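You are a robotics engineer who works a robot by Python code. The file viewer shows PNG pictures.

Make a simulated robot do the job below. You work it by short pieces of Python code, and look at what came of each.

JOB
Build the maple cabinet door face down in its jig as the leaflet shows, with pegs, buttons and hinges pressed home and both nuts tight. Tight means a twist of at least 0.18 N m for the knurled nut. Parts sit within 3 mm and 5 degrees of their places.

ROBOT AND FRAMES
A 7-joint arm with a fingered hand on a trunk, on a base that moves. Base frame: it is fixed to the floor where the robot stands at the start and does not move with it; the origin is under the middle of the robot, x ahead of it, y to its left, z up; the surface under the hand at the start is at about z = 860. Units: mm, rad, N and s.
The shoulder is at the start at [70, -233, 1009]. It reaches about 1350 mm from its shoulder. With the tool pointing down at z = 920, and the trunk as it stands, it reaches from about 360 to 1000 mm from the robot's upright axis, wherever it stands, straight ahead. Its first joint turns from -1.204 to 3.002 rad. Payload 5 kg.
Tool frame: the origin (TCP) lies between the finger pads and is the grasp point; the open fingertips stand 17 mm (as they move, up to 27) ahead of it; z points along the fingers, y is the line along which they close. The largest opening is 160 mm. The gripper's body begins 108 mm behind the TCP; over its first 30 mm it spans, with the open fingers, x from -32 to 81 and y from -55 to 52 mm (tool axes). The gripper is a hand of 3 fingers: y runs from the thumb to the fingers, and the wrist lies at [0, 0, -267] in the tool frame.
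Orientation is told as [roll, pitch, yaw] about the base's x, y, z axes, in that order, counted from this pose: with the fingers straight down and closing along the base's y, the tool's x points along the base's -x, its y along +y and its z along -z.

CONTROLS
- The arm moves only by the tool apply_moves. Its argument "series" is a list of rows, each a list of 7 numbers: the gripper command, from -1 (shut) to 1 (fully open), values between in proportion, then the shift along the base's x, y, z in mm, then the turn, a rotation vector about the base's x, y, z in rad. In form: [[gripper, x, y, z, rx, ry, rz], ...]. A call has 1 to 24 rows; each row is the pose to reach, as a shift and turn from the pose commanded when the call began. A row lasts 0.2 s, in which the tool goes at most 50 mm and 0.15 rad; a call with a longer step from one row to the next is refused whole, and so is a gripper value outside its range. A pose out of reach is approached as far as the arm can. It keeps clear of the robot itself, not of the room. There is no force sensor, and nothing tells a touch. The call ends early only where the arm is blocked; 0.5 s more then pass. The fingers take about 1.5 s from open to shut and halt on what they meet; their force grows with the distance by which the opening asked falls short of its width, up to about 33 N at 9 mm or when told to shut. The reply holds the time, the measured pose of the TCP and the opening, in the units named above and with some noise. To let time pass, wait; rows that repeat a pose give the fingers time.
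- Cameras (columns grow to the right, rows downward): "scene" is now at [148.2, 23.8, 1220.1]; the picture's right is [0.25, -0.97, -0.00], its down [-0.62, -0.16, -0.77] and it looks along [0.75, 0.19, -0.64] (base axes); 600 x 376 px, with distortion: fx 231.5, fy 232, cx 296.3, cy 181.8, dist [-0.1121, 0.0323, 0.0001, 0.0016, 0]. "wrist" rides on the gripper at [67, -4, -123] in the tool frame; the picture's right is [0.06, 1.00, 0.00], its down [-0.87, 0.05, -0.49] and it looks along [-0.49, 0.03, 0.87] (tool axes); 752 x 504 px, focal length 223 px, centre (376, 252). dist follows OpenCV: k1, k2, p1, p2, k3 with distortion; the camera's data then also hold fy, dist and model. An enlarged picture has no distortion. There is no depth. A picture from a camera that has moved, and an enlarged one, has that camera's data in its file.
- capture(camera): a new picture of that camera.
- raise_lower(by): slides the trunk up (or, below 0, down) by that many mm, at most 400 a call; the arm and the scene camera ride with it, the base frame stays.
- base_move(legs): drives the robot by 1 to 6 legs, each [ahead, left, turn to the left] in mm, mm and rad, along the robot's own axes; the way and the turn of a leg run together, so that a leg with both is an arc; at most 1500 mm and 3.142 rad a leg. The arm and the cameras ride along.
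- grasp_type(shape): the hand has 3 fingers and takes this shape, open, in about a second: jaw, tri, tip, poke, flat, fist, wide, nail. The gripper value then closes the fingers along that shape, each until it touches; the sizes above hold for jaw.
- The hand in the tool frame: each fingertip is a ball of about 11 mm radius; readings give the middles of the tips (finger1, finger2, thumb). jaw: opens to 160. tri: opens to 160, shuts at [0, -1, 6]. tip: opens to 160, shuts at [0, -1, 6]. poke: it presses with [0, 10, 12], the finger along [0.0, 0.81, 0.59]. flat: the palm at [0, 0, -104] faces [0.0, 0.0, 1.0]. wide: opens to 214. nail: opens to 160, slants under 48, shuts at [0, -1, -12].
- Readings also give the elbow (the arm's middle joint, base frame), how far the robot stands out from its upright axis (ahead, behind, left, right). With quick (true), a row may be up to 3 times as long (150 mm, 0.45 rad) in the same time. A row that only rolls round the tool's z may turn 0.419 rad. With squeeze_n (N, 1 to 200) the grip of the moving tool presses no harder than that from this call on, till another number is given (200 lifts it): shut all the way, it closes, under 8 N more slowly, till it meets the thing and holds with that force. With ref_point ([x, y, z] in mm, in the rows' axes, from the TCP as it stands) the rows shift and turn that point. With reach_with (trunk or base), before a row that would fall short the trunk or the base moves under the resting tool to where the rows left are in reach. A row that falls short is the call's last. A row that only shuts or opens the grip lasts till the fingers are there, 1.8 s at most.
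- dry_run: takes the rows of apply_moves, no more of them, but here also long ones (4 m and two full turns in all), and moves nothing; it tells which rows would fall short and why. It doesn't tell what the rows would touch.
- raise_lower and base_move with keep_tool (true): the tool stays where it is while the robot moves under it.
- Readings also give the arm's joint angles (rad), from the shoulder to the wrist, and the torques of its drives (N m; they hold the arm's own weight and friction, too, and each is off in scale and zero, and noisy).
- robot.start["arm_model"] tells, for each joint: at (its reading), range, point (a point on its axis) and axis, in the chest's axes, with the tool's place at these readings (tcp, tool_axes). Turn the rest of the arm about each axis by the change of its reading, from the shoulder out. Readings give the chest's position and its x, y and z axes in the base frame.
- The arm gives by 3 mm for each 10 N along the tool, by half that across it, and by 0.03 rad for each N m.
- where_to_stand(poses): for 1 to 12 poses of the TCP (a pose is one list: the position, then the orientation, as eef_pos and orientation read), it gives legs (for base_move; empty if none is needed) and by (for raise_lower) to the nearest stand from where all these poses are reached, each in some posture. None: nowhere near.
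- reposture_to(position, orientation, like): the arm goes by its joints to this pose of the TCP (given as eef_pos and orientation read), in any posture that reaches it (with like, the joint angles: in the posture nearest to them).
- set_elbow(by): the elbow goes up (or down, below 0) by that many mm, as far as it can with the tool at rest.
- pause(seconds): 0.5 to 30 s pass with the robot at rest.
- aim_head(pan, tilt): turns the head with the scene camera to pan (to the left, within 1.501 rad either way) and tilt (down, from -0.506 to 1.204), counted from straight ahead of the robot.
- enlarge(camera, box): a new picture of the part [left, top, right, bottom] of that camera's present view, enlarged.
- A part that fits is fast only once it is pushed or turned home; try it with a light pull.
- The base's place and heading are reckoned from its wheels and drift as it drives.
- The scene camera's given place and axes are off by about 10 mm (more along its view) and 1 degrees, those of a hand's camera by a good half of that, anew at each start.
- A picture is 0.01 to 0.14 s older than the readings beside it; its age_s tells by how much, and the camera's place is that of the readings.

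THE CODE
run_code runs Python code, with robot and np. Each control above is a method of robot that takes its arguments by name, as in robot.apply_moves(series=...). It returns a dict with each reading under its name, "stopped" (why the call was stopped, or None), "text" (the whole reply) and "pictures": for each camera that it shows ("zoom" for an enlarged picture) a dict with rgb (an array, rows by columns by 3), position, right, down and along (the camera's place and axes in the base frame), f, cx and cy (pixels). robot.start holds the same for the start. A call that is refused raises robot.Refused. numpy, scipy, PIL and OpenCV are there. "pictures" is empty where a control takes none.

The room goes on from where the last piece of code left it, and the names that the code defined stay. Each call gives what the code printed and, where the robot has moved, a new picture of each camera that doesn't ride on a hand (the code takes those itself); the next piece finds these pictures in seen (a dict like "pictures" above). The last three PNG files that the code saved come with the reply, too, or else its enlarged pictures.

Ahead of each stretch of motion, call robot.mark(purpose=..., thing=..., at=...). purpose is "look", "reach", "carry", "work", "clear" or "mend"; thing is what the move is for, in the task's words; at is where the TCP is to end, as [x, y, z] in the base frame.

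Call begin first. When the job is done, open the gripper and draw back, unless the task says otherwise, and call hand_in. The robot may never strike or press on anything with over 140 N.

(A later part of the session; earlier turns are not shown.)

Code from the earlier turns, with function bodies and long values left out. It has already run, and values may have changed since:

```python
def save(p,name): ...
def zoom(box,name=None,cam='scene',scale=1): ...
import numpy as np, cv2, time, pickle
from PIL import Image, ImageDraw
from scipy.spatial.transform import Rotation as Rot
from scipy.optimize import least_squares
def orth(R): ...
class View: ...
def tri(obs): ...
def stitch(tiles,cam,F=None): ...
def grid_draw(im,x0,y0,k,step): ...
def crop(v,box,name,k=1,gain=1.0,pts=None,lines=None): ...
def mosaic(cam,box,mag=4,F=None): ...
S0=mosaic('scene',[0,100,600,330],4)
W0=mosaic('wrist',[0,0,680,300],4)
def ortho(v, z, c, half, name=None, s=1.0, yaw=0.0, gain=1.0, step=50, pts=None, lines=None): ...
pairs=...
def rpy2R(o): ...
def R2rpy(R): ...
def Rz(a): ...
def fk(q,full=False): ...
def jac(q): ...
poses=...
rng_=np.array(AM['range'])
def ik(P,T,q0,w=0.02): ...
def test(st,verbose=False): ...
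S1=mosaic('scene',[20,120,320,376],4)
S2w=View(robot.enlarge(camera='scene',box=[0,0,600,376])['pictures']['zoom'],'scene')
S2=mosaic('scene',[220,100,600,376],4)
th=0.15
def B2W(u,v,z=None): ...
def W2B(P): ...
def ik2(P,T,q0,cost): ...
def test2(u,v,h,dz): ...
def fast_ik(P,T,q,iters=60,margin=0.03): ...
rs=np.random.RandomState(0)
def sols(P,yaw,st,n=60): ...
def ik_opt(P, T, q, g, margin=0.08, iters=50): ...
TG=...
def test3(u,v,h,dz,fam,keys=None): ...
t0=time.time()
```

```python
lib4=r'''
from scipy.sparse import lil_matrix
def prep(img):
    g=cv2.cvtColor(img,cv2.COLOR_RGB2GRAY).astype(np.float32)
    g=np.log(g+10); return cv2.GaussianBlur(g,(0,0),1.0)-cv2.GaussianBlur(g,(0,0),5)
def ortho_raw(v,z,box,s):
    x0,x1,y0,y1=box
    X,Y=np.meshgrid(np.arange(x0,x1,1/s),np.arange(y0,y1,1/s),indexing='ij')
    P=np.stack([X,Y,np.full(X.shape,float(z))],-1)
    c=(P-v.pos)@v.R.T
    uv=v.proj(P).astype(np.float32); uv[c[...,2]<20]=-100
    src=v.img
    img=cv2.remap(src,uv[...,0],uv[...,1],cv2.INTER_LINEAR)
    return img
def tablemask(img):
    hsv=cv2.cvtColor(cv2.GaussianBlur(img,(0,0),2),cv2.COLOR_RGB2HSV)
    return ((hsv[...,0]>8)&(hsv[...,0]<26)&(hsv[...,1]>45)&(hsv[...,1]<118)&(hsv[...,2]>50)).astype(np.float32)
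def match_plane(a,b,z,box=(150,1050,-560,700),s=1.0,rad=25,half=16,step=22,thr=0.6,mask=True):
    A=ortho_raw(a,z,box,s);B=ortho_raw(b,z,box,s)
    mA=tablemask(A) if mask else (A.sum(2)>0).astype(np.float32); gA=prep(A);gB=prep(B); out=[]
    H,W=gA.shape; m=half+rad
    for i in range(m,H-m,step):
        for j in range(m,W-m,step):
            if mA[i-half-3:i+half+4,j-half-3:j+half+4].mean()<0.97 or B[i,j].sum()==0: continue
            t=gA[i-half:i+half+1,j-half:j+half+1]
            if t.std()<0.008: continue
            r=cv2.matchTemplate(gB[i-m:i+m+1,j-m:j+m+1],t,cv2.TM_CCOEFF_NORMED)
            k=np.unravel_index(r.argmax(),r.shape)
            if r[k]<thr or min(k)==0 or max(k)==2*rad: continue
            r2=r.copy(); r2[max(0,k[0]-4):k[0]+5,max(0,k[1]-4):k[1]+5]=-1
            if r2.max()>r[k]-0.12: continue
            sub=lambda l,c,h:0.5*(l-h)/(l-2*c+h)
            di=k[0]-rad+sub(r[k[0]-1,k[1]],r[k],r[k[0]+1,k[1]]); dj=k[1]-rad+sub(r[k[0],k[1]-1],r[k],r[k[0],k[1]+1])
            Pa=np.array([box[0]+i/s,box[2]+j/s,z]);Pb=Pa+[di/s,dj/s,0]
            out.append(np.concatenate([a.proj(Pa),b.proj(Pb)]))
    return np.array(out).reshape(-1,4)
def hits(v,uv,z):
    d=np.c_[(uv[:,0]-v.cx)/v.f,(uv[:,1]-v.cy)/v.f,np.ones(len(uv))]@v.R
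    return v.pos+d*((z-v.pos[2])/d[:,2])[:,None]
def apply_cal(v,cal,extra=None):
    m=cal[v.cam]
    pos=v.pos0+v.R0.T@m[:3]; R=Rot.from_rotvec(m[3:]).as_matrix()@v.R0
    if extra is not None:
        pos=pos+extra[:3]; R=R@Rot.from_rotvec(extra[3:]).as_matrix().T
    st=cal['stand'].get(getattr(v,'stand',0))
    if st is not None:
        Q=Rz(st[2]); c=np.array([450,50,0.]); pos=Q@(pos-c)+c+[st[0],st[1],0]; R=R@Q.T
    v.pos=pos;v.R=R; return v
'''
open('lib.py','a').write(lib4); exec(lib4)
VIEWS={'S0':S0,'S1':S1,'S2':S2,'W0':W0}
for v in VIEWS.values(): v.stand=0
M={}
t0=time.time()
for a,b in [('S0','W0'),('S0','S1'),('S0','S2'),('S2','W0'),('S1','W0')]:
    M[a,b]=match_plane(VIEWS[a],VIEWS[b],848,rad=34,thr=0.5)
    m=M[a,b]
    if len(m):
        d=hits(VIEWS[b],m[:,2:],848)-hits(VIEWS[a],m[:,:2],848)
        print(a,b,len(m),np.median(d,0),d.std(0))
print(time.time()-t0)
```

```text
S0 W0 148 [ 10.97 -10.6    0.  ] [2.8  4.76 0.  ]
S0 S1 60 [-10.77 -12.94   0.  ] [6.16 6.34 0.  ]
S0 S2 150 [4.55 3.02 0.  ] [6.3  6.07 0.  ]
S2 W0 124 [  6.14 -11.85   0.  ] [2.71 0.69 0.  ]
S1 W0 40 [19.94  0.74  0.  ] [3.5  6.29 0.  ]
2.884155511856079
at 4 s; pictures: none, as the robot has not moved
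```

```python
lib5=r'''
def bundle(VIEWS,M,PTS=None,z0=848,verbose=True,sv=(0.3,0.0012),extra_res=None,init=None):
    names=list(VIEWS); stands=sorted({v.stand for v in VIEWS.values()}); REF=BUNDLE_REF if BUNDLE_REF in stands else stands[0]
    others=[s for s in stands if s!=REF]; PTS=PTS or {}
    n0=13+3*len(others)
    def unpack(x):
        cal={'scene':x[0:6]*[1,1,1,1e-3,1e-3,1e-3],'wrist':x[6:12]*[1,1,1,1e-3,1e-3,1e-3],'z':z0+x[12],'stand':{s:x[13+3*i:16+3*i]*[1,1,1e-3] for i,s in enumerate(others)}}
        for i,n in enumerate(names):
            apply_cal(VIEWS[n],cal,x[n0+6*i:n0+6*i+6]*[1,1,1,1e-3,1e-3,1e-3])
        return cal
    def f(x,parts=False):
        cal=unpack(x); r=[];P={}
        for k,m in M.items():
            if len(m)==0: continue
            a,b=VIEWS[k[0]],VIEWS[k[1]]
            pa=hits(a,m[:,:2],cal['z']);pb=hits(b,m[:,2:],cal['z'])
            dist=np.maximum(np.linalg.norm(pa-a.pos,axis=1),np.linalg.norm(pb-b.pos,axis=1))
            d=(pa-pb)[:,:2]/(dist/1500)[:,None]
            P[k]=(pa-pb)[:,:2]; r.append(d.ravel()*min(1,np.sqrt(30/len(m))))
        for k,obs in PTS.items():
            o=[(VIEWS[n],uv) for n,uv in obs.items()]; X,_=tri(o)
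            rr=np.concatenate([(v.proj(X)-uv)/v.f*1000 for v,uv in o]); r.append(rr); P[k]=rr.reshape(-1,2)
        if parts: return P
        if extra_res: r.append(extra_res(cal))
        pr=[x[0:6]/[8,8,12,14,14,14],x[6:12]/[4,4,6,8,8,8],x[12:13]/50,x[13:n0]/50,x[n0:]/np.tile([sv[0]]*3+[sv[1]*1e3]*3,len(names))]
        d=np.concatenate(r); d=np.sign(d)*np.sqrt(2*np.log1p(d*d/2))
        return np.concatenate([d]+pr)
    x=np.zeros(n0+6*len(names))
    if init is not None:
        x[0:6]=init['scene']*[1,1,1,1e3,1e3,1e3]; x[6:12]=init['wrist']*[1,1,1,1e3,1e3,1e3]; x[12]=init['z']-z0
        for i,s in enumerate(others):
            if s in init['stand']: x[13+3*i:16+3*i]=init['stand'][s]*[1,1,1e3]
    r=least_squares(f,x,max_nfev=60,x_scale=1.0,diff_step=None)
    cal=unpack(r.x)
    if verbose:
        sd=np.sqrt(np.diag(np.linalg.inv(r.jac.T@r.jac)))
        print('scene',r.x[:6],'+-',sd[:6]);print('wrist',r.x[6:12],'+-',sd[6:12]);print('z',cal['z'],sd[12],'stands',r.x[13:n0])
        for k,d in f(r.x,True).items(): print(k,len(d),'med err %.2f'%np.median(np.linalg.norm(d,axis=1)),end='; ')
        print()
        for i,n in enumerate(names): print(n,r.x[n0+6*i:n0+6*i+6],end=' ')
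        print()
    unpack(r.x)
    return cal
BUNDLE_REF=0
'''
open('lib.py','a').write(lib5); exec(lib5)
cal=bundle(VIEWS,M)
for k,(a,b) in pairs.items():
    P,res=tri([(S0,np.array(a)*2+.5),(W0,np.array(b)*2+.5)]); print(k,P,W2B(P),res)
```

```text
scene [ 15.21  -5.62  -9.58   4.19  11.48 -11.37] +- [0.6  2.84 2.39 0.85 3.94 2.91]
wrist [ 2.3  -0.21 -4.14 -9.08  0.63 -8.28] +- [2.93 3.79 3.79 1.77 2.61 4.26]
z 852.3613202103728 5.297087629605365 stands []
('S0', 'W0') 148 med err 0.10; ('S0', 'S1') 60 med err 0.21; ('S0', 'S2') 150 med err 0.17; ('S2', 'W0') 124 med err 0.13; ('S1', 'W0') 40 med err 0.16; 
S0 [ 0.23 -0.04  0.08 -0.19 -0.05  0.08] S1 [-0.1   0.07  0.03 -0.1  -0.19  0.07] S2 [-0.13 -0.04 -0.12 -0.09  0.34 -0.11] W0 [-0.01  0.01  0.01  0.07  0.21 -0.17] 
rA_far [567.43 358.72 873.19] [614.66 269.9  873.19] [1.4 1.4]
rA_mid [492.81 365.68 872.4 ] [541.92 287.93 872.4 ] [0.16 0.16]
rB_far [543.06 447.37 873.71] [603.81 361.19 873.71] [2.39 2.39]
rB_mid [468.47 457.93 872.31] [531.64 382.78 872.31] [1.32 1.32]
rH_far [583.34 628.48 866.37] [670.71 534.25 866.37] [5.99 5.99]
rH_h [397.6  611.49 871.75] [484.52 545.21 871.75] [0.29 0.29]
hinge_l [862.56  81.11 861.17] [864.99 -48.7  861.17] [0.09 0.09]
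washer [ 525.52 -212.86  864.49] [ 487.81 -289.    864.49] [0.19 0.19]
stud1 [ 558.76 -210.04  930.99] [ 521.1  -291.18  930.99] [0.23 0.23]
stud2 [ 569.87 -286.52  929.73] [ 520.66 -368.47  929.73] [0.82 0.82]
panel_nr [ 671.68 -421.83  891.68] [ 601.1  -517.47  891.68] [0.05 0.05]
panel_fr [ 865.4  -393.98  892.33] [ 796.8  -518.88  892.33] [0.75 0.75]
corner [1018.77 -457.98  850.27] [ 938.89 -605.08  850.27] [2.87 2.87]
at 4 s; pictures: none, as the robot has not moved
```

```python
TG={'peg':(340,-425,885),'pegUp':(340,-425,980),'nut':(480,-445,870),'hand':(521,-330,870),'nr':(345,-160,935),'nl':(345,160,935),'fl':(605,160,935),'flUp':(605,160,1000),'panel':(700,-375,890),'railL':(500,535,865),'railF':(865,-213,865),'railS':(480,370,865),'nearUp':(345,0,1000)}
for dh,u,v,dz in [(-0.5,-150,150,0),(-0.55,-130,160,0),(-0.6,-130,160,0),(-0.6,-130,160,-100),(-0.6,-100,160,-50),(-0.7,-100,160,-50),(-0.1,-150,170,0),(0,-150,170,0),(0.1,-150,170,0),(0.1,-180,170,0)]:
    r=test3(u,v,th+dh,dz,1)
    o=B2W(u,v,dz);h=th+dh
    ks=[k for k,(a,e) in r.items() if e<3][:12]
    ps=[[*(Rz(-h)@(B2W(*TG[k])-o)),0,0,th-h] for k in ks]
    print(dh,u,v,dz,' '.join('%s:%d%s'%(k,a,'' if e<3 else '(!%d)'%e) for k,(a,e) in r.items()),'|',robot.where_to_stand(poses=ps)['text'].replace('\n',' '))
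ortho(S0,863,B2W(440,-350),(170,170),'a.png',3,yaw=th)
ortho(W0,863,B2W(440,-350),(170,170),'b.png',3,yaw=th)
```

```text
-0.5 -150 150 0 peg:-487 pegUp:-451 nut:-445 hand:-371 nr:-264 nl:-46 fl:-78 flUp:-71 panel:-297 railL:-145(!259) railF:-154(!67) railS:-129(!85) nearUp:-166 | legs: [[75.0, 0.0, 0.0]] by: 0.0
-0.55 -130 160 0 peg:-471 pegUp:-434 nut:-432 hand:-357 nr:-244 nl:-49 fl:-85 flUp:-75 panel:-292 railL:-76(!409) railF:-164(!63) railS:-68(!181) nearUp:-164 | legs: [[75.0, 0.0, 0.0]] by: 0.0
-0.6 -130 160 0 peg:-452 pegUp:-414 nut:-416 hand:-341 nr:-219 nl:-45 fl:-137(!8) flUp:-118(!14) panel:-278 railL:-85(!446) railF:-182(!80) railS:-68(!240) nearUp:-151 | legs: [[75.0, 75.0, 0.0]] by: 0.0
-0.6 -130 160 -100 peg:-412 pegUp:-373 nut:-383 hand:-309 nr:-219 nl:-93 fl:-107(!18) flUp:-39(!82) panel:-247(!13) railL:3(!416) railF:-170(!96) railS:-32(!205) nearUp:-187 | legs: [] by: 0.0
-0.6 -100 160 -50 peg:-442 pegUp:-402 nut:-411 hand:-335 nr:-223 nl:-90 fl:-84 flUp:-95 panel:-282 railL:-41(!246) railF:-173(!63) railS:-56(!162) nearUp:-196 | legs: [[75.0, 0.0, 0.0]] by: 0.0
-0.7 -100 160 -50 peg:-403 pegUp:-362 nut:-378 hand:-300 nr:-185 nl:-77 fl:-162(!35) flUp:-78(!44) panel:-254 railL:8(!344) railF:-203(!106) railS:-57(!231) nearUp:-169 | legs: [[75.0, 75.0, 0.0]] by: 0.0
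-0.1 -150 170 0 peg:-585(!127) pegUp:-564(!166) nut:-551(!28) hand:-487 nr:-442 nl:-101 fl:-73 flUp:-68 panel:-389 railL:96(!18) railF:-181(!5) railS:105 nearUp:-303 | legs: [] by: 0.0
0 -150 170 0 peg:-588(!256) pegUp:-567(!253) nut:-572(!108) hand:-515(!6) nr:-478 nl:-127 fl:-100 flUp:-95 panel:-413 railL:145 railF:-208 railS:104 nearUp:-344 | legs: [[75.0, 0.0, 0.0]] by: 0.0
0.1 -150 170 0 peg:-542(!295) pegUp:-545(!315) nut:-576(!191) hand:-536(!87) nr:-501(!18) nl:-158 fl:-127 flUp:-122 panel:-449(!25) railL:171 railF:-237 railS:78 nearUp:-380 | legs: [[75.0, 0.0, 0.0]] by: 0.0
0.1 -180 170 0 peg:-582(!324) pegUp:-563(!322) nut:-568(!165) hand:-525(!67) nr:-498 nl:-146 fl:-119 flUp:-113 panel:-424(!19) railL:172 railF:-206(!7) railS:72 nearUp:-360 | legs: [] by: 0.0
at 4 s; pictures: scene, a.png, b.png
```

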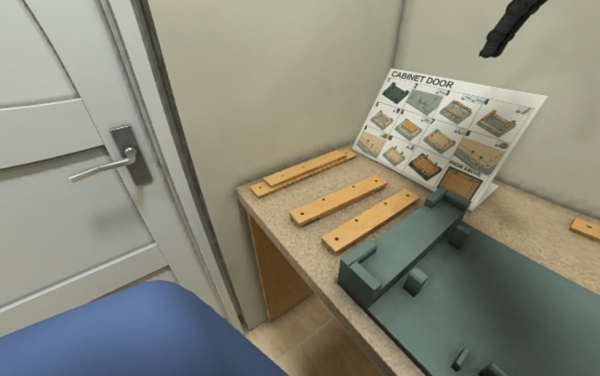

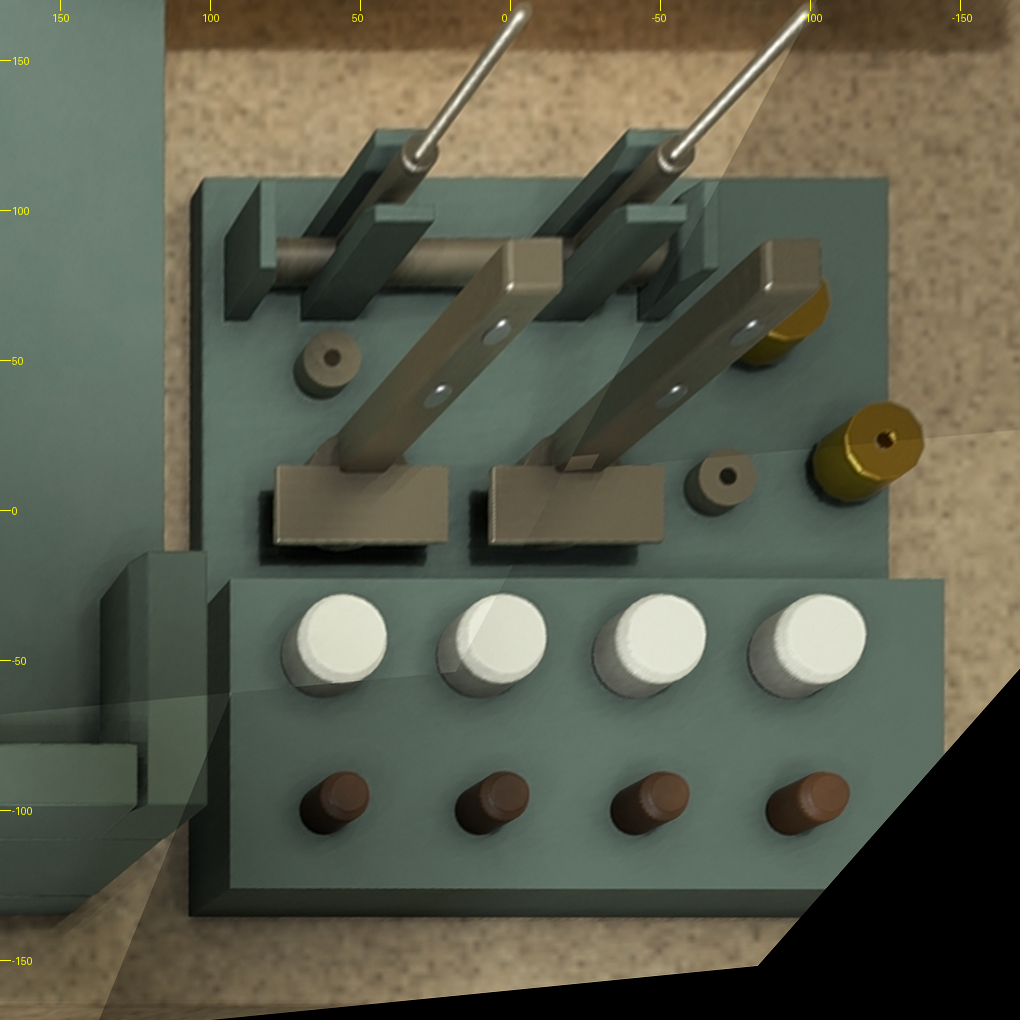

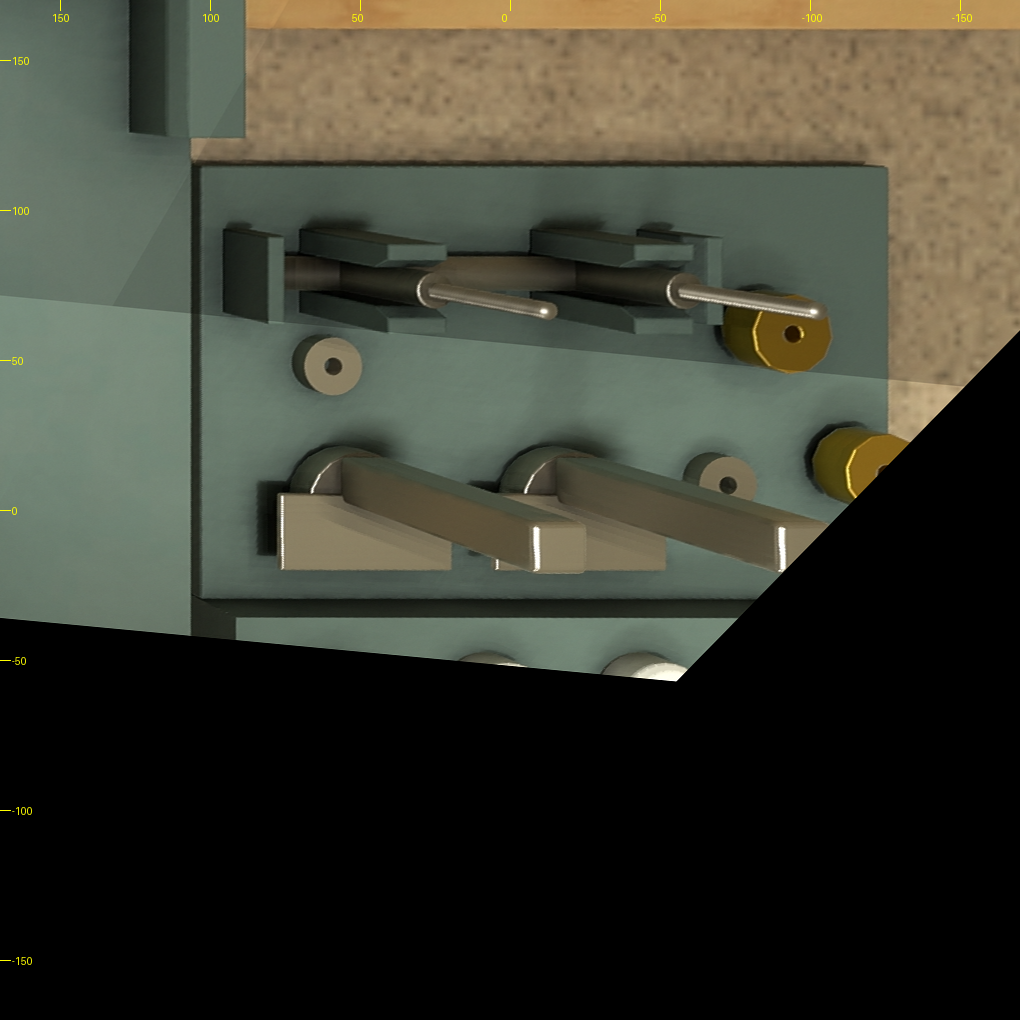

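```python
def arc_leg(cur,goal):
    d=Rz(-cur[2])[:2,:2]@(np.array(goal[:2])-cur[:2]); a=goal[2]-cur[2]
    V=np.eye(2) if abs(a)<1e-6 else np.array([[np.sin(a),-(1-np.cos(a))],[1-np.cos(a),np.sin(a)]])/a
    return [*map(float,np.linalg.solve(V,d)),float(a)]
STA=[*B2W(-100,140),th-0.5]
leg=arc_leg(np.array(r['robot x, y, heading']) if 'robot x, y, heading' in r else np.array([0.6,3.3,0.001]),STA); print(leg)
robot.mark(purpose='reach',thing='door handle',at=[569,124,1218])
r=robot.base_move(legs=[leg]); print(r['text'])
r=robot.aim_head(pan=0.05,tilt=0.62); LAST=r
print(r['text'])
```

```text
[-140.15422825665524, 97.95797193496809, -0.351]
clock: 5.8
eef_pos: [569.8, 122.7, 1218.6]
orientation: [0.0, 0.0, -0.347]
width: 160.0
shape: jaw
fingertips: [[15.1, 89.4, 5.9], [-14.5, 90.2, 6.7], [0.1, -91.5, 5.2]]
joint angles: [2.695, -0.234, -2.154, 1.159, -1.463, 1.319, 1.098]
joint torques: [40.81, 23.9, 4.74, -16.9, 0.29, -0.08, -0.06]
elbow: [156.1, -58.2, 1486.8]
trunk travel left (down, up): [-399.0, 541.0]
robot x, y, heading: [-118.0, 120.1, -0.348]
stands out: [705.0, 280.0, 344.0, 317.0]
chest position: [-117.3, 120.4, 1008.6]
chest axes: [[0.94, -0.3412, -0.003], [0.3412, 0.94, 0.0002], [0.0027, -0.0012, 1.0]]
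head pan, tilt: [1.1, 0.602]
clock: 7.5
eef_pos: [570.0, 121.2, 1217.4]
orientation: [0.0, 0.002, -0.347]
width: 160.0
shape: jaw
fingertips: [[15.1, 89.4, 5.9], [-14.5, 90.2, 6.7], [0.1, -91.5, 5.2]]
joint angles: [2.695, -0.234, -2.155, 1.159, -1.463, 1.321, 1.096]
joint torques: [42.86, 23.81, 5.54, -17.27, 0.36, -0.17, 0.02]
elbow: [156.1, -58.2, 1486.8]
trunk travel left (down, up): [-399.0, 541.0]
robot x, y, heading: [-117.6, 119.8, -0.348]
stands out: [706.0, 280.0, 344.0, 317.0]
chest position: [-116.2, 119.2, 1007.5]
chest axes: [[0.9401, -0.3408, -0.0034], [0.3408, 0.9401, 0.0003], [0.0031, -0.0014, 1.0]]
head pan, tilt: [0.052, 0.621]
at 8 s; pictures: scene
```

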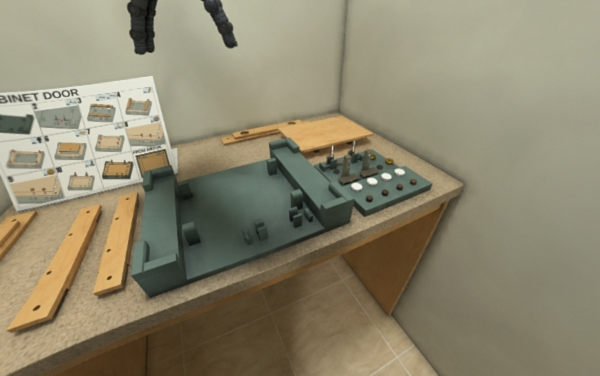

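```python
STAND=1
def snap(name,cam,box,mag=4):
    v=mosaic(cam,box,mag); v.stand=STAND; v.tcp=np.array(LAST['eef_pos']); v.ori=np.array(LAST['orientation']); v.tips=np.array(LAST['fingertips'])
    VIEWS[name]=v
    if 'cal' in globals(): apply_cal(v,cal)
    return v
S3=snap('S3','scene',[0,0,480,360]); W1=snap('W1','wrist',[0,0,752,330])
for v in (W0,):
    v.tcp=np.array(robot.start['eef_pos']); v.ori=np.array(robot.start['orientation']); v.tips=np.array(robot.start['fingertips'])
for v in (W0,W1):
    T=rpy2R(v.ori); print(T.T@(v.pos0-v.tcp), (v.R0@T).round(4))
for a,b in [('S3','W1'),('S3','S0'),('W1','W0'),('W1','S0'),('S3','S2')]:
    M[a,b]=match_plane(VIEWS[a],VIEWS[b],cal['z'],rad=20,thr=0.55); print(a,b,len(M[a,b]))
BUNDLE_REF=1
cal=bundle(VIEWS,M)
Image.fromarray(W1.img).resize((W1.img.shape[1]//2,W1.img.shape[0]//2),Image.LANCZOS).save('a.png')
Image.fromarray(S3.img).resize((S3.img.shape[1]*2//3,S3.img.shape[0]*2//3),Image.LANCZOS).save('b.png')
```

```text
[  65.45   -6.48 -122.68] [[ 0.06  1.    0.  ]
 [-0.87  0.06 -0.49]
 [-0.49  0.03  0.87]]
[  66.08   -4.98 -123.77] [[ 0.06  1.   -0.  ]
 [-0.87  0.05 -0.49]
 [-0.49  0.03  0.87]]
S3 W1 165
S3 S0 187
W1 W0 171
W1 S0 171
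S3 S2 132
scene [ 15.16  -5.86  -9.76   4.2   11.31 -11.44] +- [0.58 2.8  2.34 0.69 3.9  2.87]
wrist [ 2.22 -0.14 -4.47 -9.01  0.78 -8.29] +- [2.92 3.79 3.74 1.25 2.46 4.21]
z 852.7377117188345 5.2170840521464665 stands [-0.39  2.49  1.94]
('S0', 'W0') 148 med err 0.11; ('S0', 'S1') 60 med err 0.20; ('S0', 'S2') 150 med err 0.16; ('S2', 'W0') 124 med err 0.12; ('S1', 'W0') 40 med err 0.16; ('S3', 'W1') 165 med err 0.11; ('S3', 'S0') 187 med err 0.17; ('W1', 'W0') 171 med err 0.05; ('W1', 'S0') 171 med err 0.09; ('S3', 'S2') 132 med err 0.15; 
S0 [ 0.25 -0.04  0.01 -0.06 -0.04  0.13] S1 [-0.1   0.07  0.02 -0.02 -0.15  0.18] S2 [-0.14 -0.04 -0.2   0.07  0.31 -0.08] W0 [-0.01  0.   -0.08  0.29  0.28 -0.28] S3 [-0.01 -0.01  0.15 -0.18  0.15 -0.2 ] W1 [ 0.01  0.01  0.09 -0.24  0.01  0.11]
at 8 s; pictures: a.png, b.png
```

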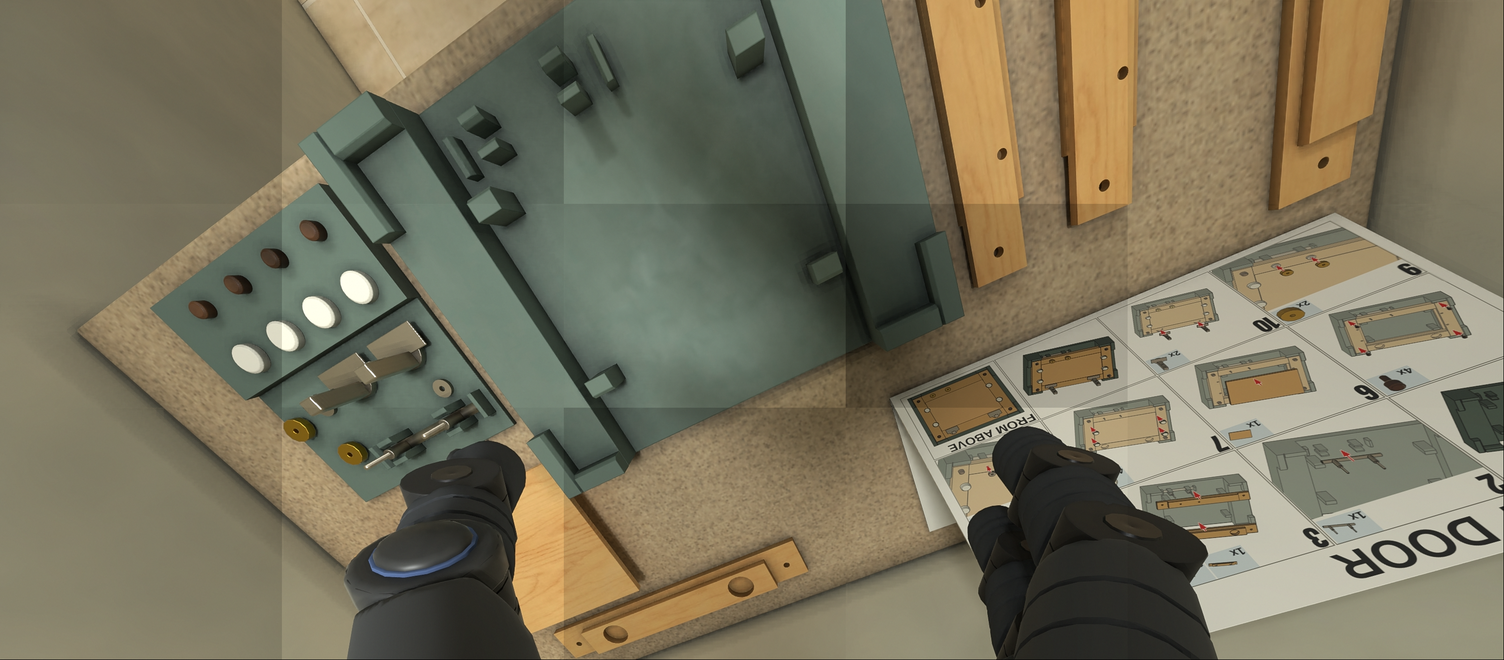

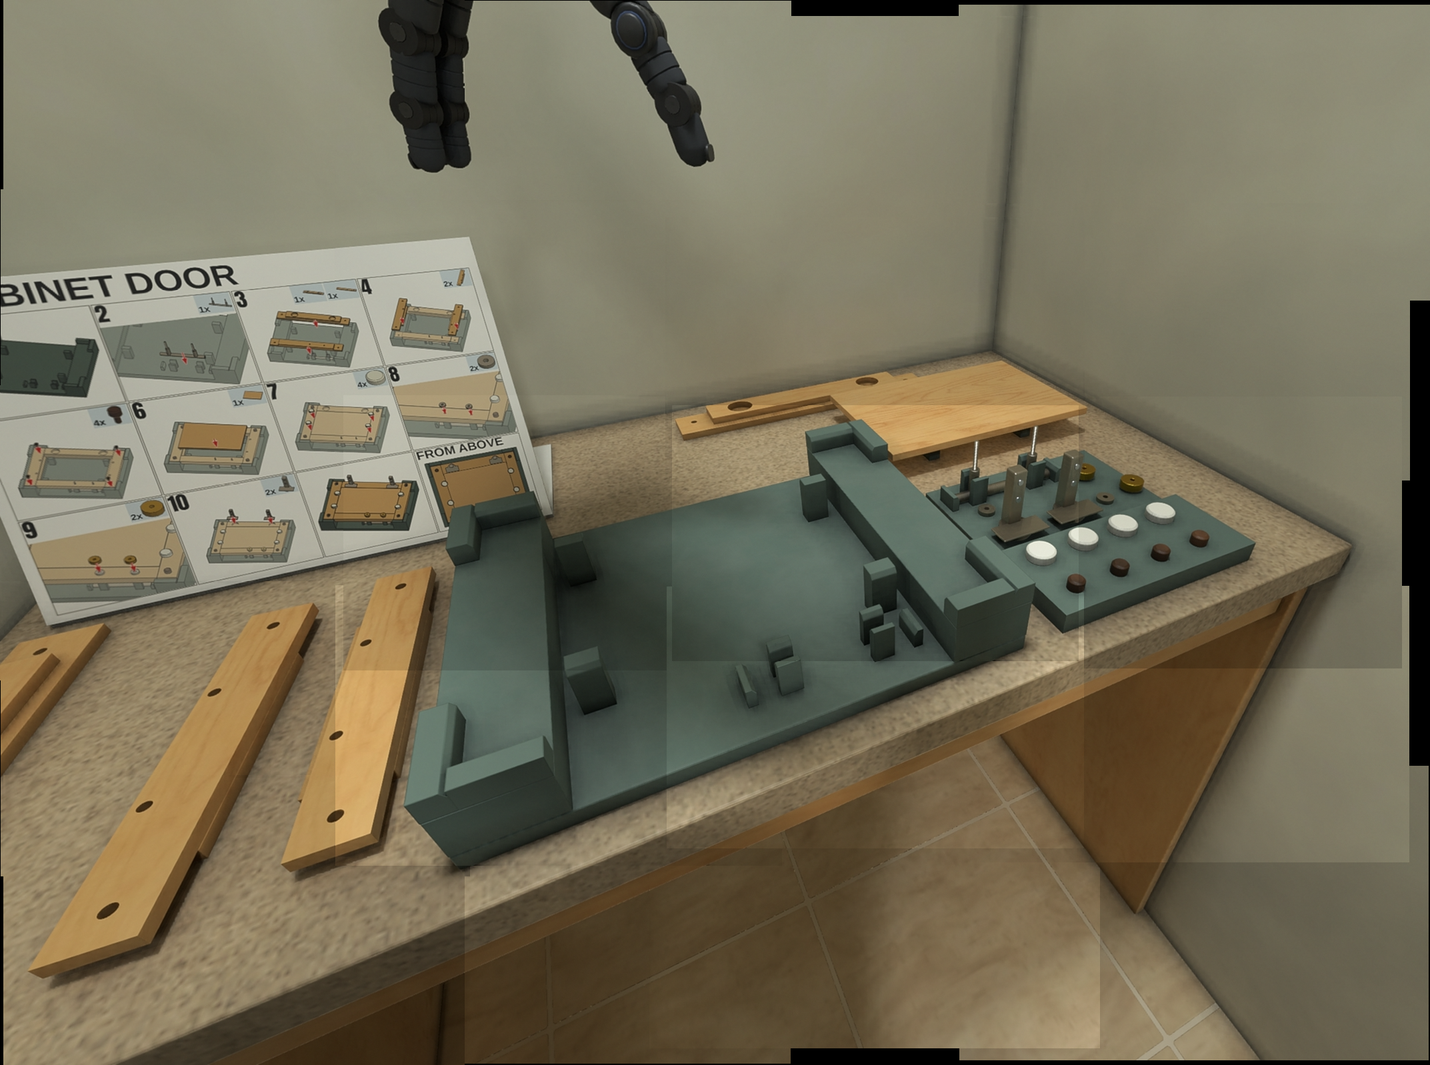

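```python
from scipy.spatial.transform import Slerp
GRIP=1.0
MOUNT=[]
def g_of(w): return float(np.clip(w/80-1,-1,1))
def status(r=None):
    r=r or LAST
    P=np.array(r['eef_pos']);o=np.array(r['orientation'])
    print('t',r['clock'],'B',W2B(P),'rpy',o[:2].round(3).tolist(),'yaw-th %.3f'%(o[2]-th),'w',r['width'],'q',np.array(r['joint angles']),'elbowB',W2B(r['elbow']).round(),'stop',r['stopped'])
    print('   tips',r['fingertips'],'tq',r['joint torques'],'chest z',r['chest position'][2])
def wristpose():
    p=robot.capture(camera='wrist')['pictures']['wrist']; v=View(p,'wrist'); v.stand=STAND; apply_cal(v,cal)
    T=rpy2R(LAST['orientation']); MOUNT.append((T.T@(v.pos0-np.array(LAST['eef_pos'])),v.R0@T))
    return v
def plan(P0,R0,g0,wps,step=40,rstep=0.12,ease=True,blend=0.35):
    # wps: list of (P,R,g); returns rows relative to (P0,R0)
    Ps=[np.array(P0,float)]+[np.array(w[0],float) for w in wps]; Rs=[R0]+[w[1] for w in wps]; gs=[g0]+[w[2] for w in wps]
    L=[0]
    for i in range(1,len(Ps)):
        st=wps[i-1][3] if len(wps[i-1])>3 else step
        L.append(L[-1]+max(np.linalg.norm(Ps[i]-Ps[i-1])/st,np.linalg.norm(Rot.from_matrix(Rs[i]@Rs[i-1].T).as_rotvec())/rstep,1e-3))
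    L=np.array(L); tot=L[-1]
    n=max(1,int(np.ceil(tot+(1.0 if ease and tot>2 else 0))))
    k=np.ones(n)
    if ease and n>2: k[0]=0.5;k[-1]=0.5
    s=np.cumsum(k)/k.sum()*tot; s[-1]=tot
    sl=Slerp(L,Rot.from_matrix(np.array(Rs))); Pa=np.array(Ps); rows=[]
    at=lambda x:np.array([np.interp(x,L,Pa[:,j]) for j in range(3)])
    for x in s:
        x=min(x,tot); b=min(blend*2,x,tot-x)
        P=(at(x-b)+2*at(x)+at(x+b))/4 if len(wps)>1 else at(x)
        rv=(sl([x])[0]*Rot.from_matrix(R0).inv()).as_rotvec()
        rows.append([float(np.interp(x,L,gs)),*map(float,P-Ps[0]),*map(float,rv)])
    return rows
def send(rows,**kw):
    global LAST,GRIP
    base=np.zeros(3);baseR=Rot.identity()
    for i in range(0,len(rows),24):
        ch=[[r[0],*map(float,np.array(r[1:4])-base),*map(float,(Rot.from_rotvec(r[4:7])*baseR.inv()).as_rotvec())] for r in rows[i:i+24]]
        LAST=robot.apply_moves(series=ch,**kw); GRIP=ch[-1][0]
        last=rows[i:i+24][-1]; base=np.array(last[1:4]); baseR=Rot.from_rotvec(last[4:7])
        if LAST['stopped'] or 'short' in LAST['text']: print('!!',LAST['text']); break
    return LAST
def cur(): return np.array(LAST['eef_pos']),rpy2R(LAST['orientation'])
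def RB(yaw,ru=0,rv=0):
    # tool down, yaw relative to the bench, then leaned about the bench's u and v axes
    return Rot.from_rotvec(B2W(ru,rv,0)).as_matrix()@rpy2R([0,0,th+yaw])
def go(wps,check=True,hold=0,step=40,rstep=0.12,**kw):
    P0,R0=cur(); rows=plan(P0,R0,GRIP,wps,step,rstep); rows+= [rows[-1]]*hold
    if check and len(rows)<=24:
        t=robot.dry_run(series=rows)['text']
        if 'every row is in reach' not in t: print('DRY:',t); raise RuntimeError('dry run')
    send(rows,**kw); status(); return LAST
robot.mark(purpose='reach',thing='door handle',at=[*map(float,B2W(520,-329,875))])
LAST=robot.grasp_type(shape='nail'); status()
go([(B2W(540,-170,1110),RB(-1.1),g_of(70))])
wristpose(); print(MOUNT[-1][0], LAST['stands out'])
W2=snap('W2','wrist',[0,0,752,380])
Image.fromarray(W2.img).resize((W2.img.shape[1]//2,W2.img.shape[0]//2),Image.LANCZOS).save('a.png')
```

```text
t 8.4 B [ 581.71   34.66 1217.4 ] rpy [0.0, 0.002] yaw-th -0.497 w 160.0 q [ 2.69 -0.23 -2.15  1.16 -1.46  1.32  1.1 ] elbowB [ 146.  -81. 1487.] stop None
   tips [[15.1, 89.4, 5.9], [-14.5, 90.2, 6.7], [0.1, -91.5, 5.2]] tq [42.93, 24.13, 5.69, -17.21, 0.26, -0.24, 0.03] chest z 1007.5
t 11.0 B [ 537.78 -170.38 1111.8 ] rpy [0.0, -0.001] yaw-th -1.103 w 70.4 q [ 2.57  0.16 -2.12  1.56 -1.28  0.98  1.87] elbowB [ 102. -303. 1472.] stop None
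   tips [[15.1, 42.1, 4.1], [-14.5, 42.0, 5.3], [0.1, -43.9, 3.1]] tq [50.13, 5.95, 14.28, -15.55, 0.16, -0.13, -0.07] chest z 1008.4
[  65.16   -3.66 -123.57] [778.0, 280.0, 280.0, 382.0]
at 11 s; pictures: scene, a.png
```

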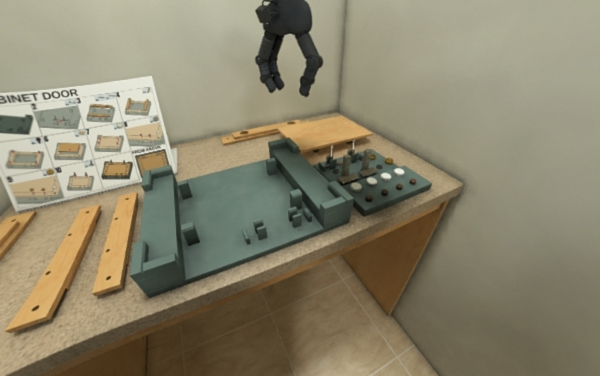

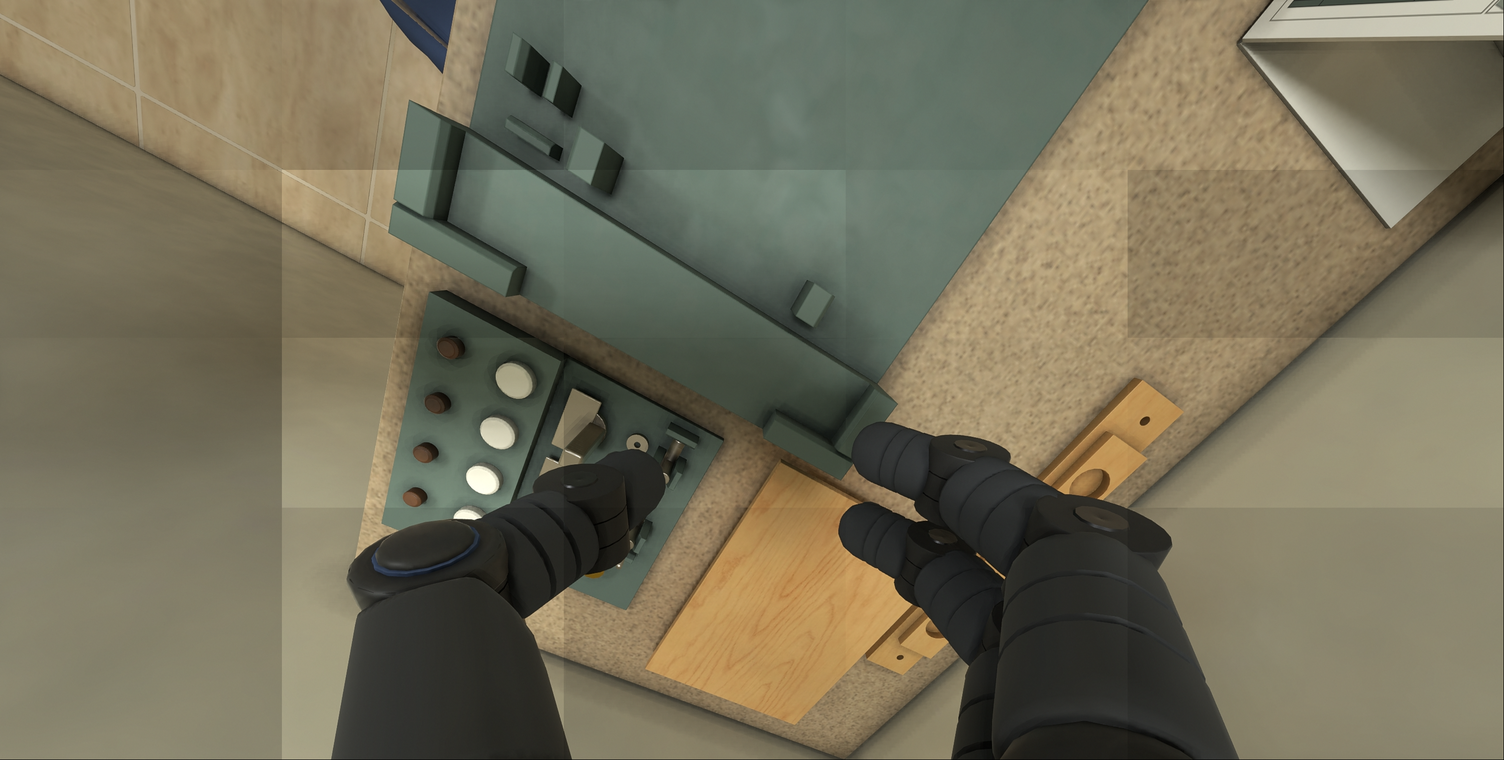

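```python
S4=snap('S4','scene',[230,0,350,110],6)
Image.fromarray(np.clip(S4.img*1.8,0,255).astype(np.uint8)).save('a.png')
for a,b in [('W2','W1'),('W2','S3'),('W2','W0')]:
    M[a,b]=match_plane(VIEWS[a],VIEWS[b],cal['z'],rad=14,thr=0.55); print(a,b,len(M[a,b]))
cal=bundle(VIEWS,M,init=cal)
T=rpy2R(LAST['orientation']);P=np.array(LAST['eef_pos'])
tips=[P+T@np.array(t) for t in LAST['fingertips']]
print(W2.proj(np.array(tips)))
crop(W2,[900,700,2100,1300],'b.png',1,gain=2,pts=tips)
crop(S4,[0,0,S4.img.shape[1],S4.img.shape[0]],'a.png',1,gain=2,pts=tips)
```

```text
W2 W1 119
W2 S3 124
W2 W0 141
scene [ 16.16  -5.71  -9.52   4.12   3.73 -16.79] +- [0.37 2.75 2.01 0.66 2.12 1.69]
wrist [ -3.04   1.34  -3.11  -8.91   5.23 -15.51] +- [1.42 1.97 3.02 0.96 1.5  2.51]
z 852.4822772038052 3.5900661265453095 stands [-1.22  1.24  2.18]
('S0', 'W0') 148 med err 0.10; ('S0', 'S1') 60 med err 0.21; ('S0', 'S2') 150 med err 0.16; ('S2', 'W0') 124 med err 0.12; ('S1', 'W0') 40 med err 0.16; ('S3', 'W1') 165 med err 0.12; ('S3', 'S0') 187 med err 0.17; ('W1', 'W0') 171 med err 0.05; ('W1', 'S0') 171 med err 0.08; ('S3', 'S2') 132 med err 0.15; ('W2', 'W1') 119 med err 0.08; ('W2', 'S3') 124 med err 0.11; ('W2', 'W0') 141 med err 0.08; 
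S0 [ 0.23 -0.03  0.04  0.4   0.1   0.04] S1 [-0.08  0.08  0.04 -0.12 -0.21  0.28] S2 [-0.14 -0.15 -0.22 -0.3   0.12 -0.28] W0 [-0.01  0.09  0.06  0.51  0.19 -0.8 ] S3 [ 0.1  -0.03  0.13 -0.32  0.05 -0.12] W1 [ 0.16  0.08  0.25 -0.1  -0.29 -0.28] W2 [-0.26 -0.05 -0.3   0.    0.56  0.72] S4 [0. 0. 0. 0. 0. 0.] 
[[1799.73  899.56]
 [1762.07 1055.84]
 [1255.01  965.8 ]]
at 11 s; pictures: b.png, a.png
```

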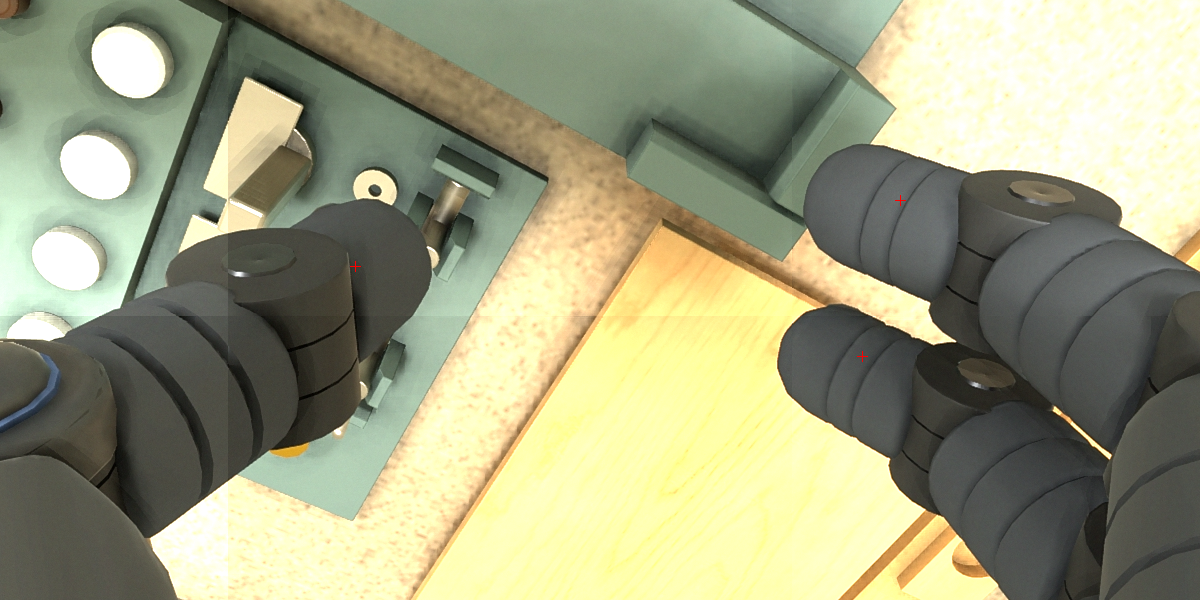

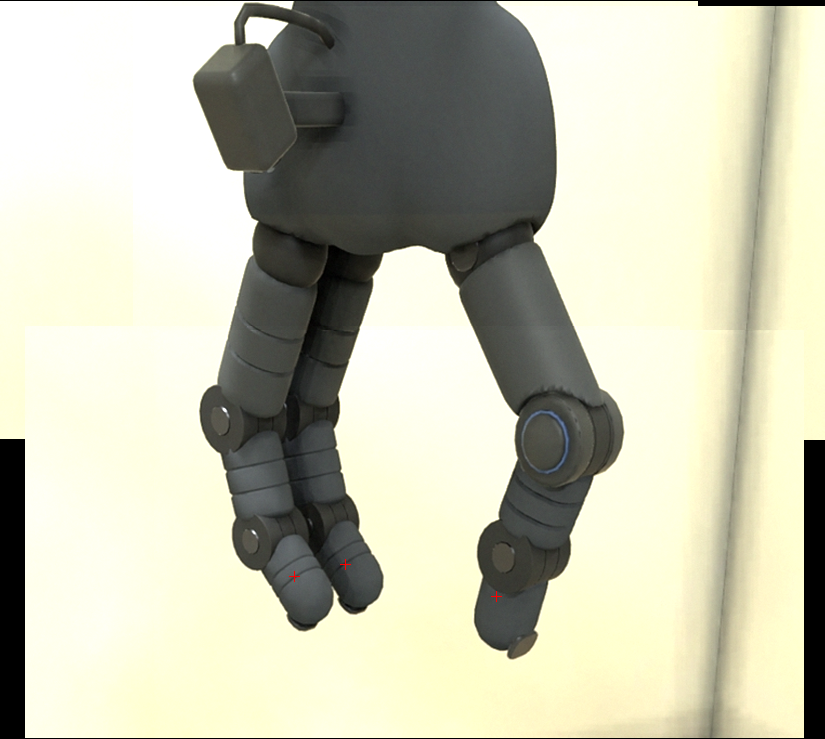

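```python
obs={'f1':((900+861,700+203),(307,603)),'f2':((900+829,700+355),(358,583)),'th':((900+368,700+264),(505,620))}
for k,(a,b) in obs.items():
    X,res=tri([(W2,a),(S4,b)]); print(k,T.T@(X-P),res)
crop(S4,[200,480,620,700],'a.png',3,gain=2.5,pts=tips)
print(LAST['text'])
```

```text
f1 [10.49 39.95 14.6 ] [0.5 0.5]
f2 [-18.89  38.86  12.77] [0.29 0.29]
th [ -4.29 -44.41  12.45] [0.16 0.16]
clock: 11.0
eef_pos: [557.2, -88.1, 1111.8]
orientation: [0.0, -0.001, -0.953]
width: 70.4
shape: nail
fingertips: [[15.1, 42.1, 4.1], [-14.5, 42.0, 5.3], [0.1, -43.9, 3.1]]
joint angles: [2.574, 0.157, -2.121, 1.56, -1.279, 0.984, 1.869]
joint torques: [50.13, 5.95, 14.28, -15.55, 0.16, -0.13, -0.07]
elbow: [146.0, -284.0, 1471.9]
joints allow a turn about the tool's z of: [1.222, -5.236]
trunk travel left (down, up): [-399.0, 541.0]
robot x, y, heading: [-117.6, 119.8, -0.348]
stands out: [778.0, 280.0, 280.0, 382.0]
chest position: [-116.0, 118.2, 1008.4]
chest axes: [[0.9401, -0.3409, -0.0039], [0.3409, 0.9401, 0.0019], [0.003, -0.0031, 1.0]]
head pan, tilt: [0.052, 0.621]
at 11 s; pictures: a.png
```

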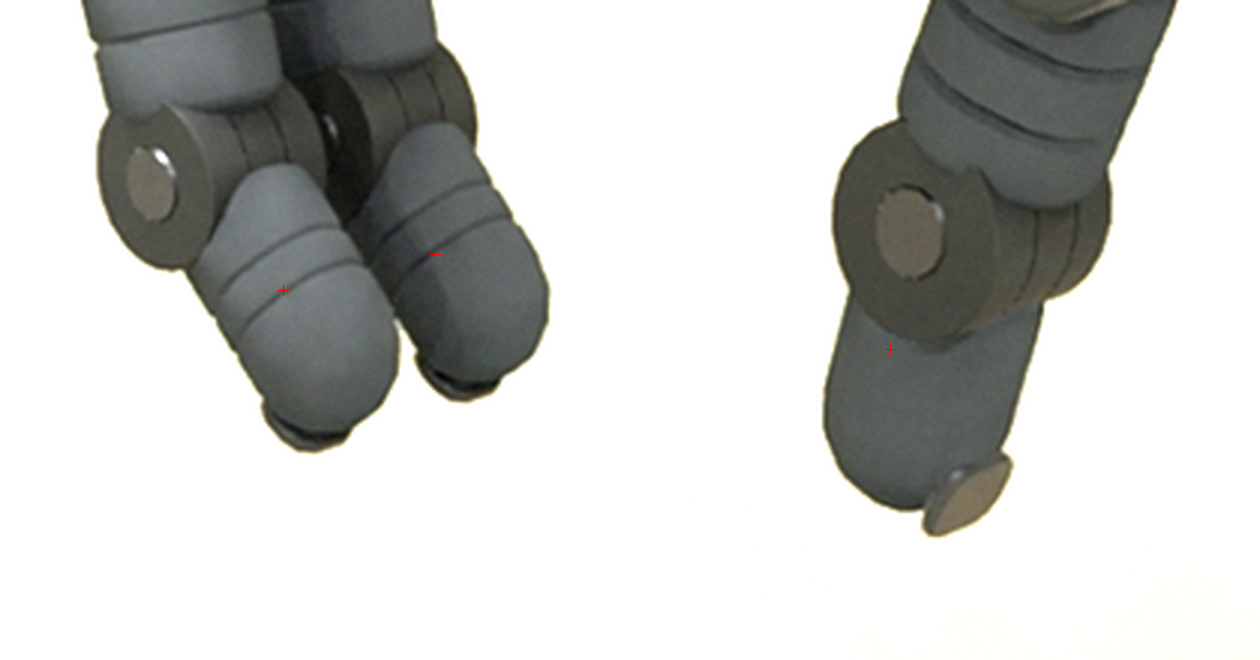

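```python
from scipy.ndimage import map_coordinates
RM=orth(np.mean([W0.R0@rpy2R(W0.ori),W1.R0@rpy2R(W1.ori),W2.R0@rpy2R(W2.ori)],0)); PM=np.array([67.,-4,-123])
def toolpose(v):
    T=v.R0.T@RM; return v.pos0-T@PM,T
def sil(v,c,R,a0,a1,n=14,span=0.3):
    g=np.log(cv2.GaussianBlur(v.img.astype(np.float32).mean(2),(0,0),1.0)+8); out=[]
    for a in np.radians(np.linspace(a0,a1,n)):
        rr=np.arange(R*(1-span),R*(1+span),0.25); x=c[0]+rr*np.cos(a);y=c[1]+rr*np.sin(a)
        p=map_coordinates(np.exp(g),[y,x],order=1); d=np.gradient(p); k=d.argmax(); out.append([x[k],y[k]])
    return np.array(out)
SIL=[('W2','W2',0,sil(W2,(1761,903),58,130,280)),('W2','W2',1,sil(W2,(1729,1055),50,130,280)),('W2','W2',2,sil(W2,(1268,964),63,-90,30)),
('S4','W2',1,sil(S4,(358,583),25,-20,45,6)),('S4','W2',0,sil(S4,(307,603),25,10,45,5)),('S4','W2',2,sil(S4,(505,620),30,90,185,10)),
('W1','W1',2,sil(W1,(982,945),66,-110,20)),('W1','W1',0,sil(W1,(2052,915),64,150,280)),('W1','W1',1,sil(W1,(1988,1062),52,160,280))]
def drawpts(v,box,uvs,name,k=2,gain=2):
    im=crop(v,box,name,k,gain); d=ImageDraw.Draw(im)
    for x,y in uvs:
        X,Y=(x-box[0]+.5)*k,(y-box[1]+.5)*k; d.ellipse([X-2,Y-2,X+2,Y+2],fill=(255,0,0))
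    im.save(name)
drawpts(W1,[850,800,2200,1200],np.vstack([s[3] for s in SIL if s[0]=='W1']),'a.png',1)
drawpts(W2,[1100,780,2000,1200],np.vstack([s[3] for s in SIL if s[0]=='W2']),'b.png',1.5)
def silres(cal,w=2.0):
    r=[]
    for n,wn,i,uv in SIL:
        v=VIEWS[n]; wv=VIEWS[wn]; P,T=toolpose(wv); X=P+T@wv.tips[i]
        d=np.c_[(uv[:,0]-v.cx)/v.f,(uv[:,1]-v.cy)/v.f,np.ones(len(uv))]@v.R; d/=np.linalg.norm(d,axis=1)[:,None]
        r.append((np.linalg.norm(np.cross(X-v.pos,d),axis=1)-(12 if i==2 else 11))*w*np.sqrt(3/len(uv)))
    return np.concatenate(r)
cal=bundle(VIEWS,M,init=cal,extra_res=silres)
print(silres(cal,1))
for k,(a,b) in obs.items():
    P,T=toolpose(W2); X,res=tri([(W2,a),(S4,b)]); print(k,T.T@(X-P),res)
```

```text
scene [ 16.01 -10.29 -12.42   3.56   7.29 -13.91] +- [0.3  0.46 0.4  0.63 0.77 0.73]
wrist [ -1.54   2.14  -8.55  -8.32   2.87 -10.87] +- [0.27 0.3  0.49 0.93 0.81 1.03]
z 858.863068403637 0.7077331547205707 stands [-1.14  1.67  2.92]
('S0', 'W0') 148 med err 0.11; ('S0', 'S1') 60 med err 0.18; ('S0', 'S2') 150 med err 0.16; ('S2', 'W0') 124 med err 0.13; ('S1', 'W0') 40 med err 0.19; ('S3', 'W1') 165 med err 0.14; ('S3', 'S0') 187 med err 0.17; ('W1', 'W0') 171 med err 0.07; ('W1', 'S0') 171 med err 0.09; ('S3', 'S2') 132 med err 0.15; ('W2', 'W1') 119 med err 0.12; ('W2', 'S3') 124 med err 0.12; ('W2', 'W0') 141 med err 0.11; 
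S0 [-0.06 -0.04  0.06 -0.16  0.56 -0.16] S1 [ 0.08  0.09  0.06  0.52 -0.34  0.36] S2 [-0.06 -0.26 -0.35 -1.17  0.49 -0.66] W0 [ 0.04  0.21 -0.05  0.46  0.24 -1.13] S3 [ 0.26 -0.16 -0.   -0.34  0.37  0.2 ] W1 [ 0.12  0.03  0.09 -0.09 -0.58 -0.01] W2 [-0.32 -0.05 -0.01  0.12  0.72  0.9 ] S4 [ 0.06  0.    0.25 -0.6  -2.13  0.25] 
[ 0.03  0.18  0.26  1.16  0.56  0.53  0.58  0.57  0.57  0.57  0.48  0.33  0.21  0.02  0.23  0.33  0.31  0.39  0.41  0.3   0.31  0.23  0.11  0.07 -0.04 -0.23
 -0.32 -0.31  0.18  0.34  0.29  0.29  0.27  0.33  1.78  0.29  0.17  0.2   0.13  0.17  0.11 -0.05  0.39  0.02  0.07 -0.11 -0.08 -0.3   0.11  0.06  0.18  0.13
  0.18  0.22  0.28  0.24  0.19  0.12  0.18  0.11  0.02  0.08 -0.03 -0.26 -0.16 -0.08 -0.13 -0.12 -0.09 -0.1  -0.08 -0.07 -0.08 -0.08 -0.08 -0.09 -0.   -0.36
 -0.39 -0.39 -0.35 -0.26 -0.21 -0.21 -0.24  1.3  -0.16  1.09 -0.15 -0.15 -0.24 -0.02 -0.11 -0.16 -0.11 -0.13 -0.19 -0.26 -0.34 -0.38 -0.45 -0.48 -0.53 -0.53
 -0.5 ]
f1 [15.49 40.37  7.24] [0.5 0.5]
f2 [-13.42  39.32   5.28] [0.15 0.15]
th [ -0.05 -42.85   5.53] [0.52 0.52]
at 11 s; pictures: a.png, b.png
```

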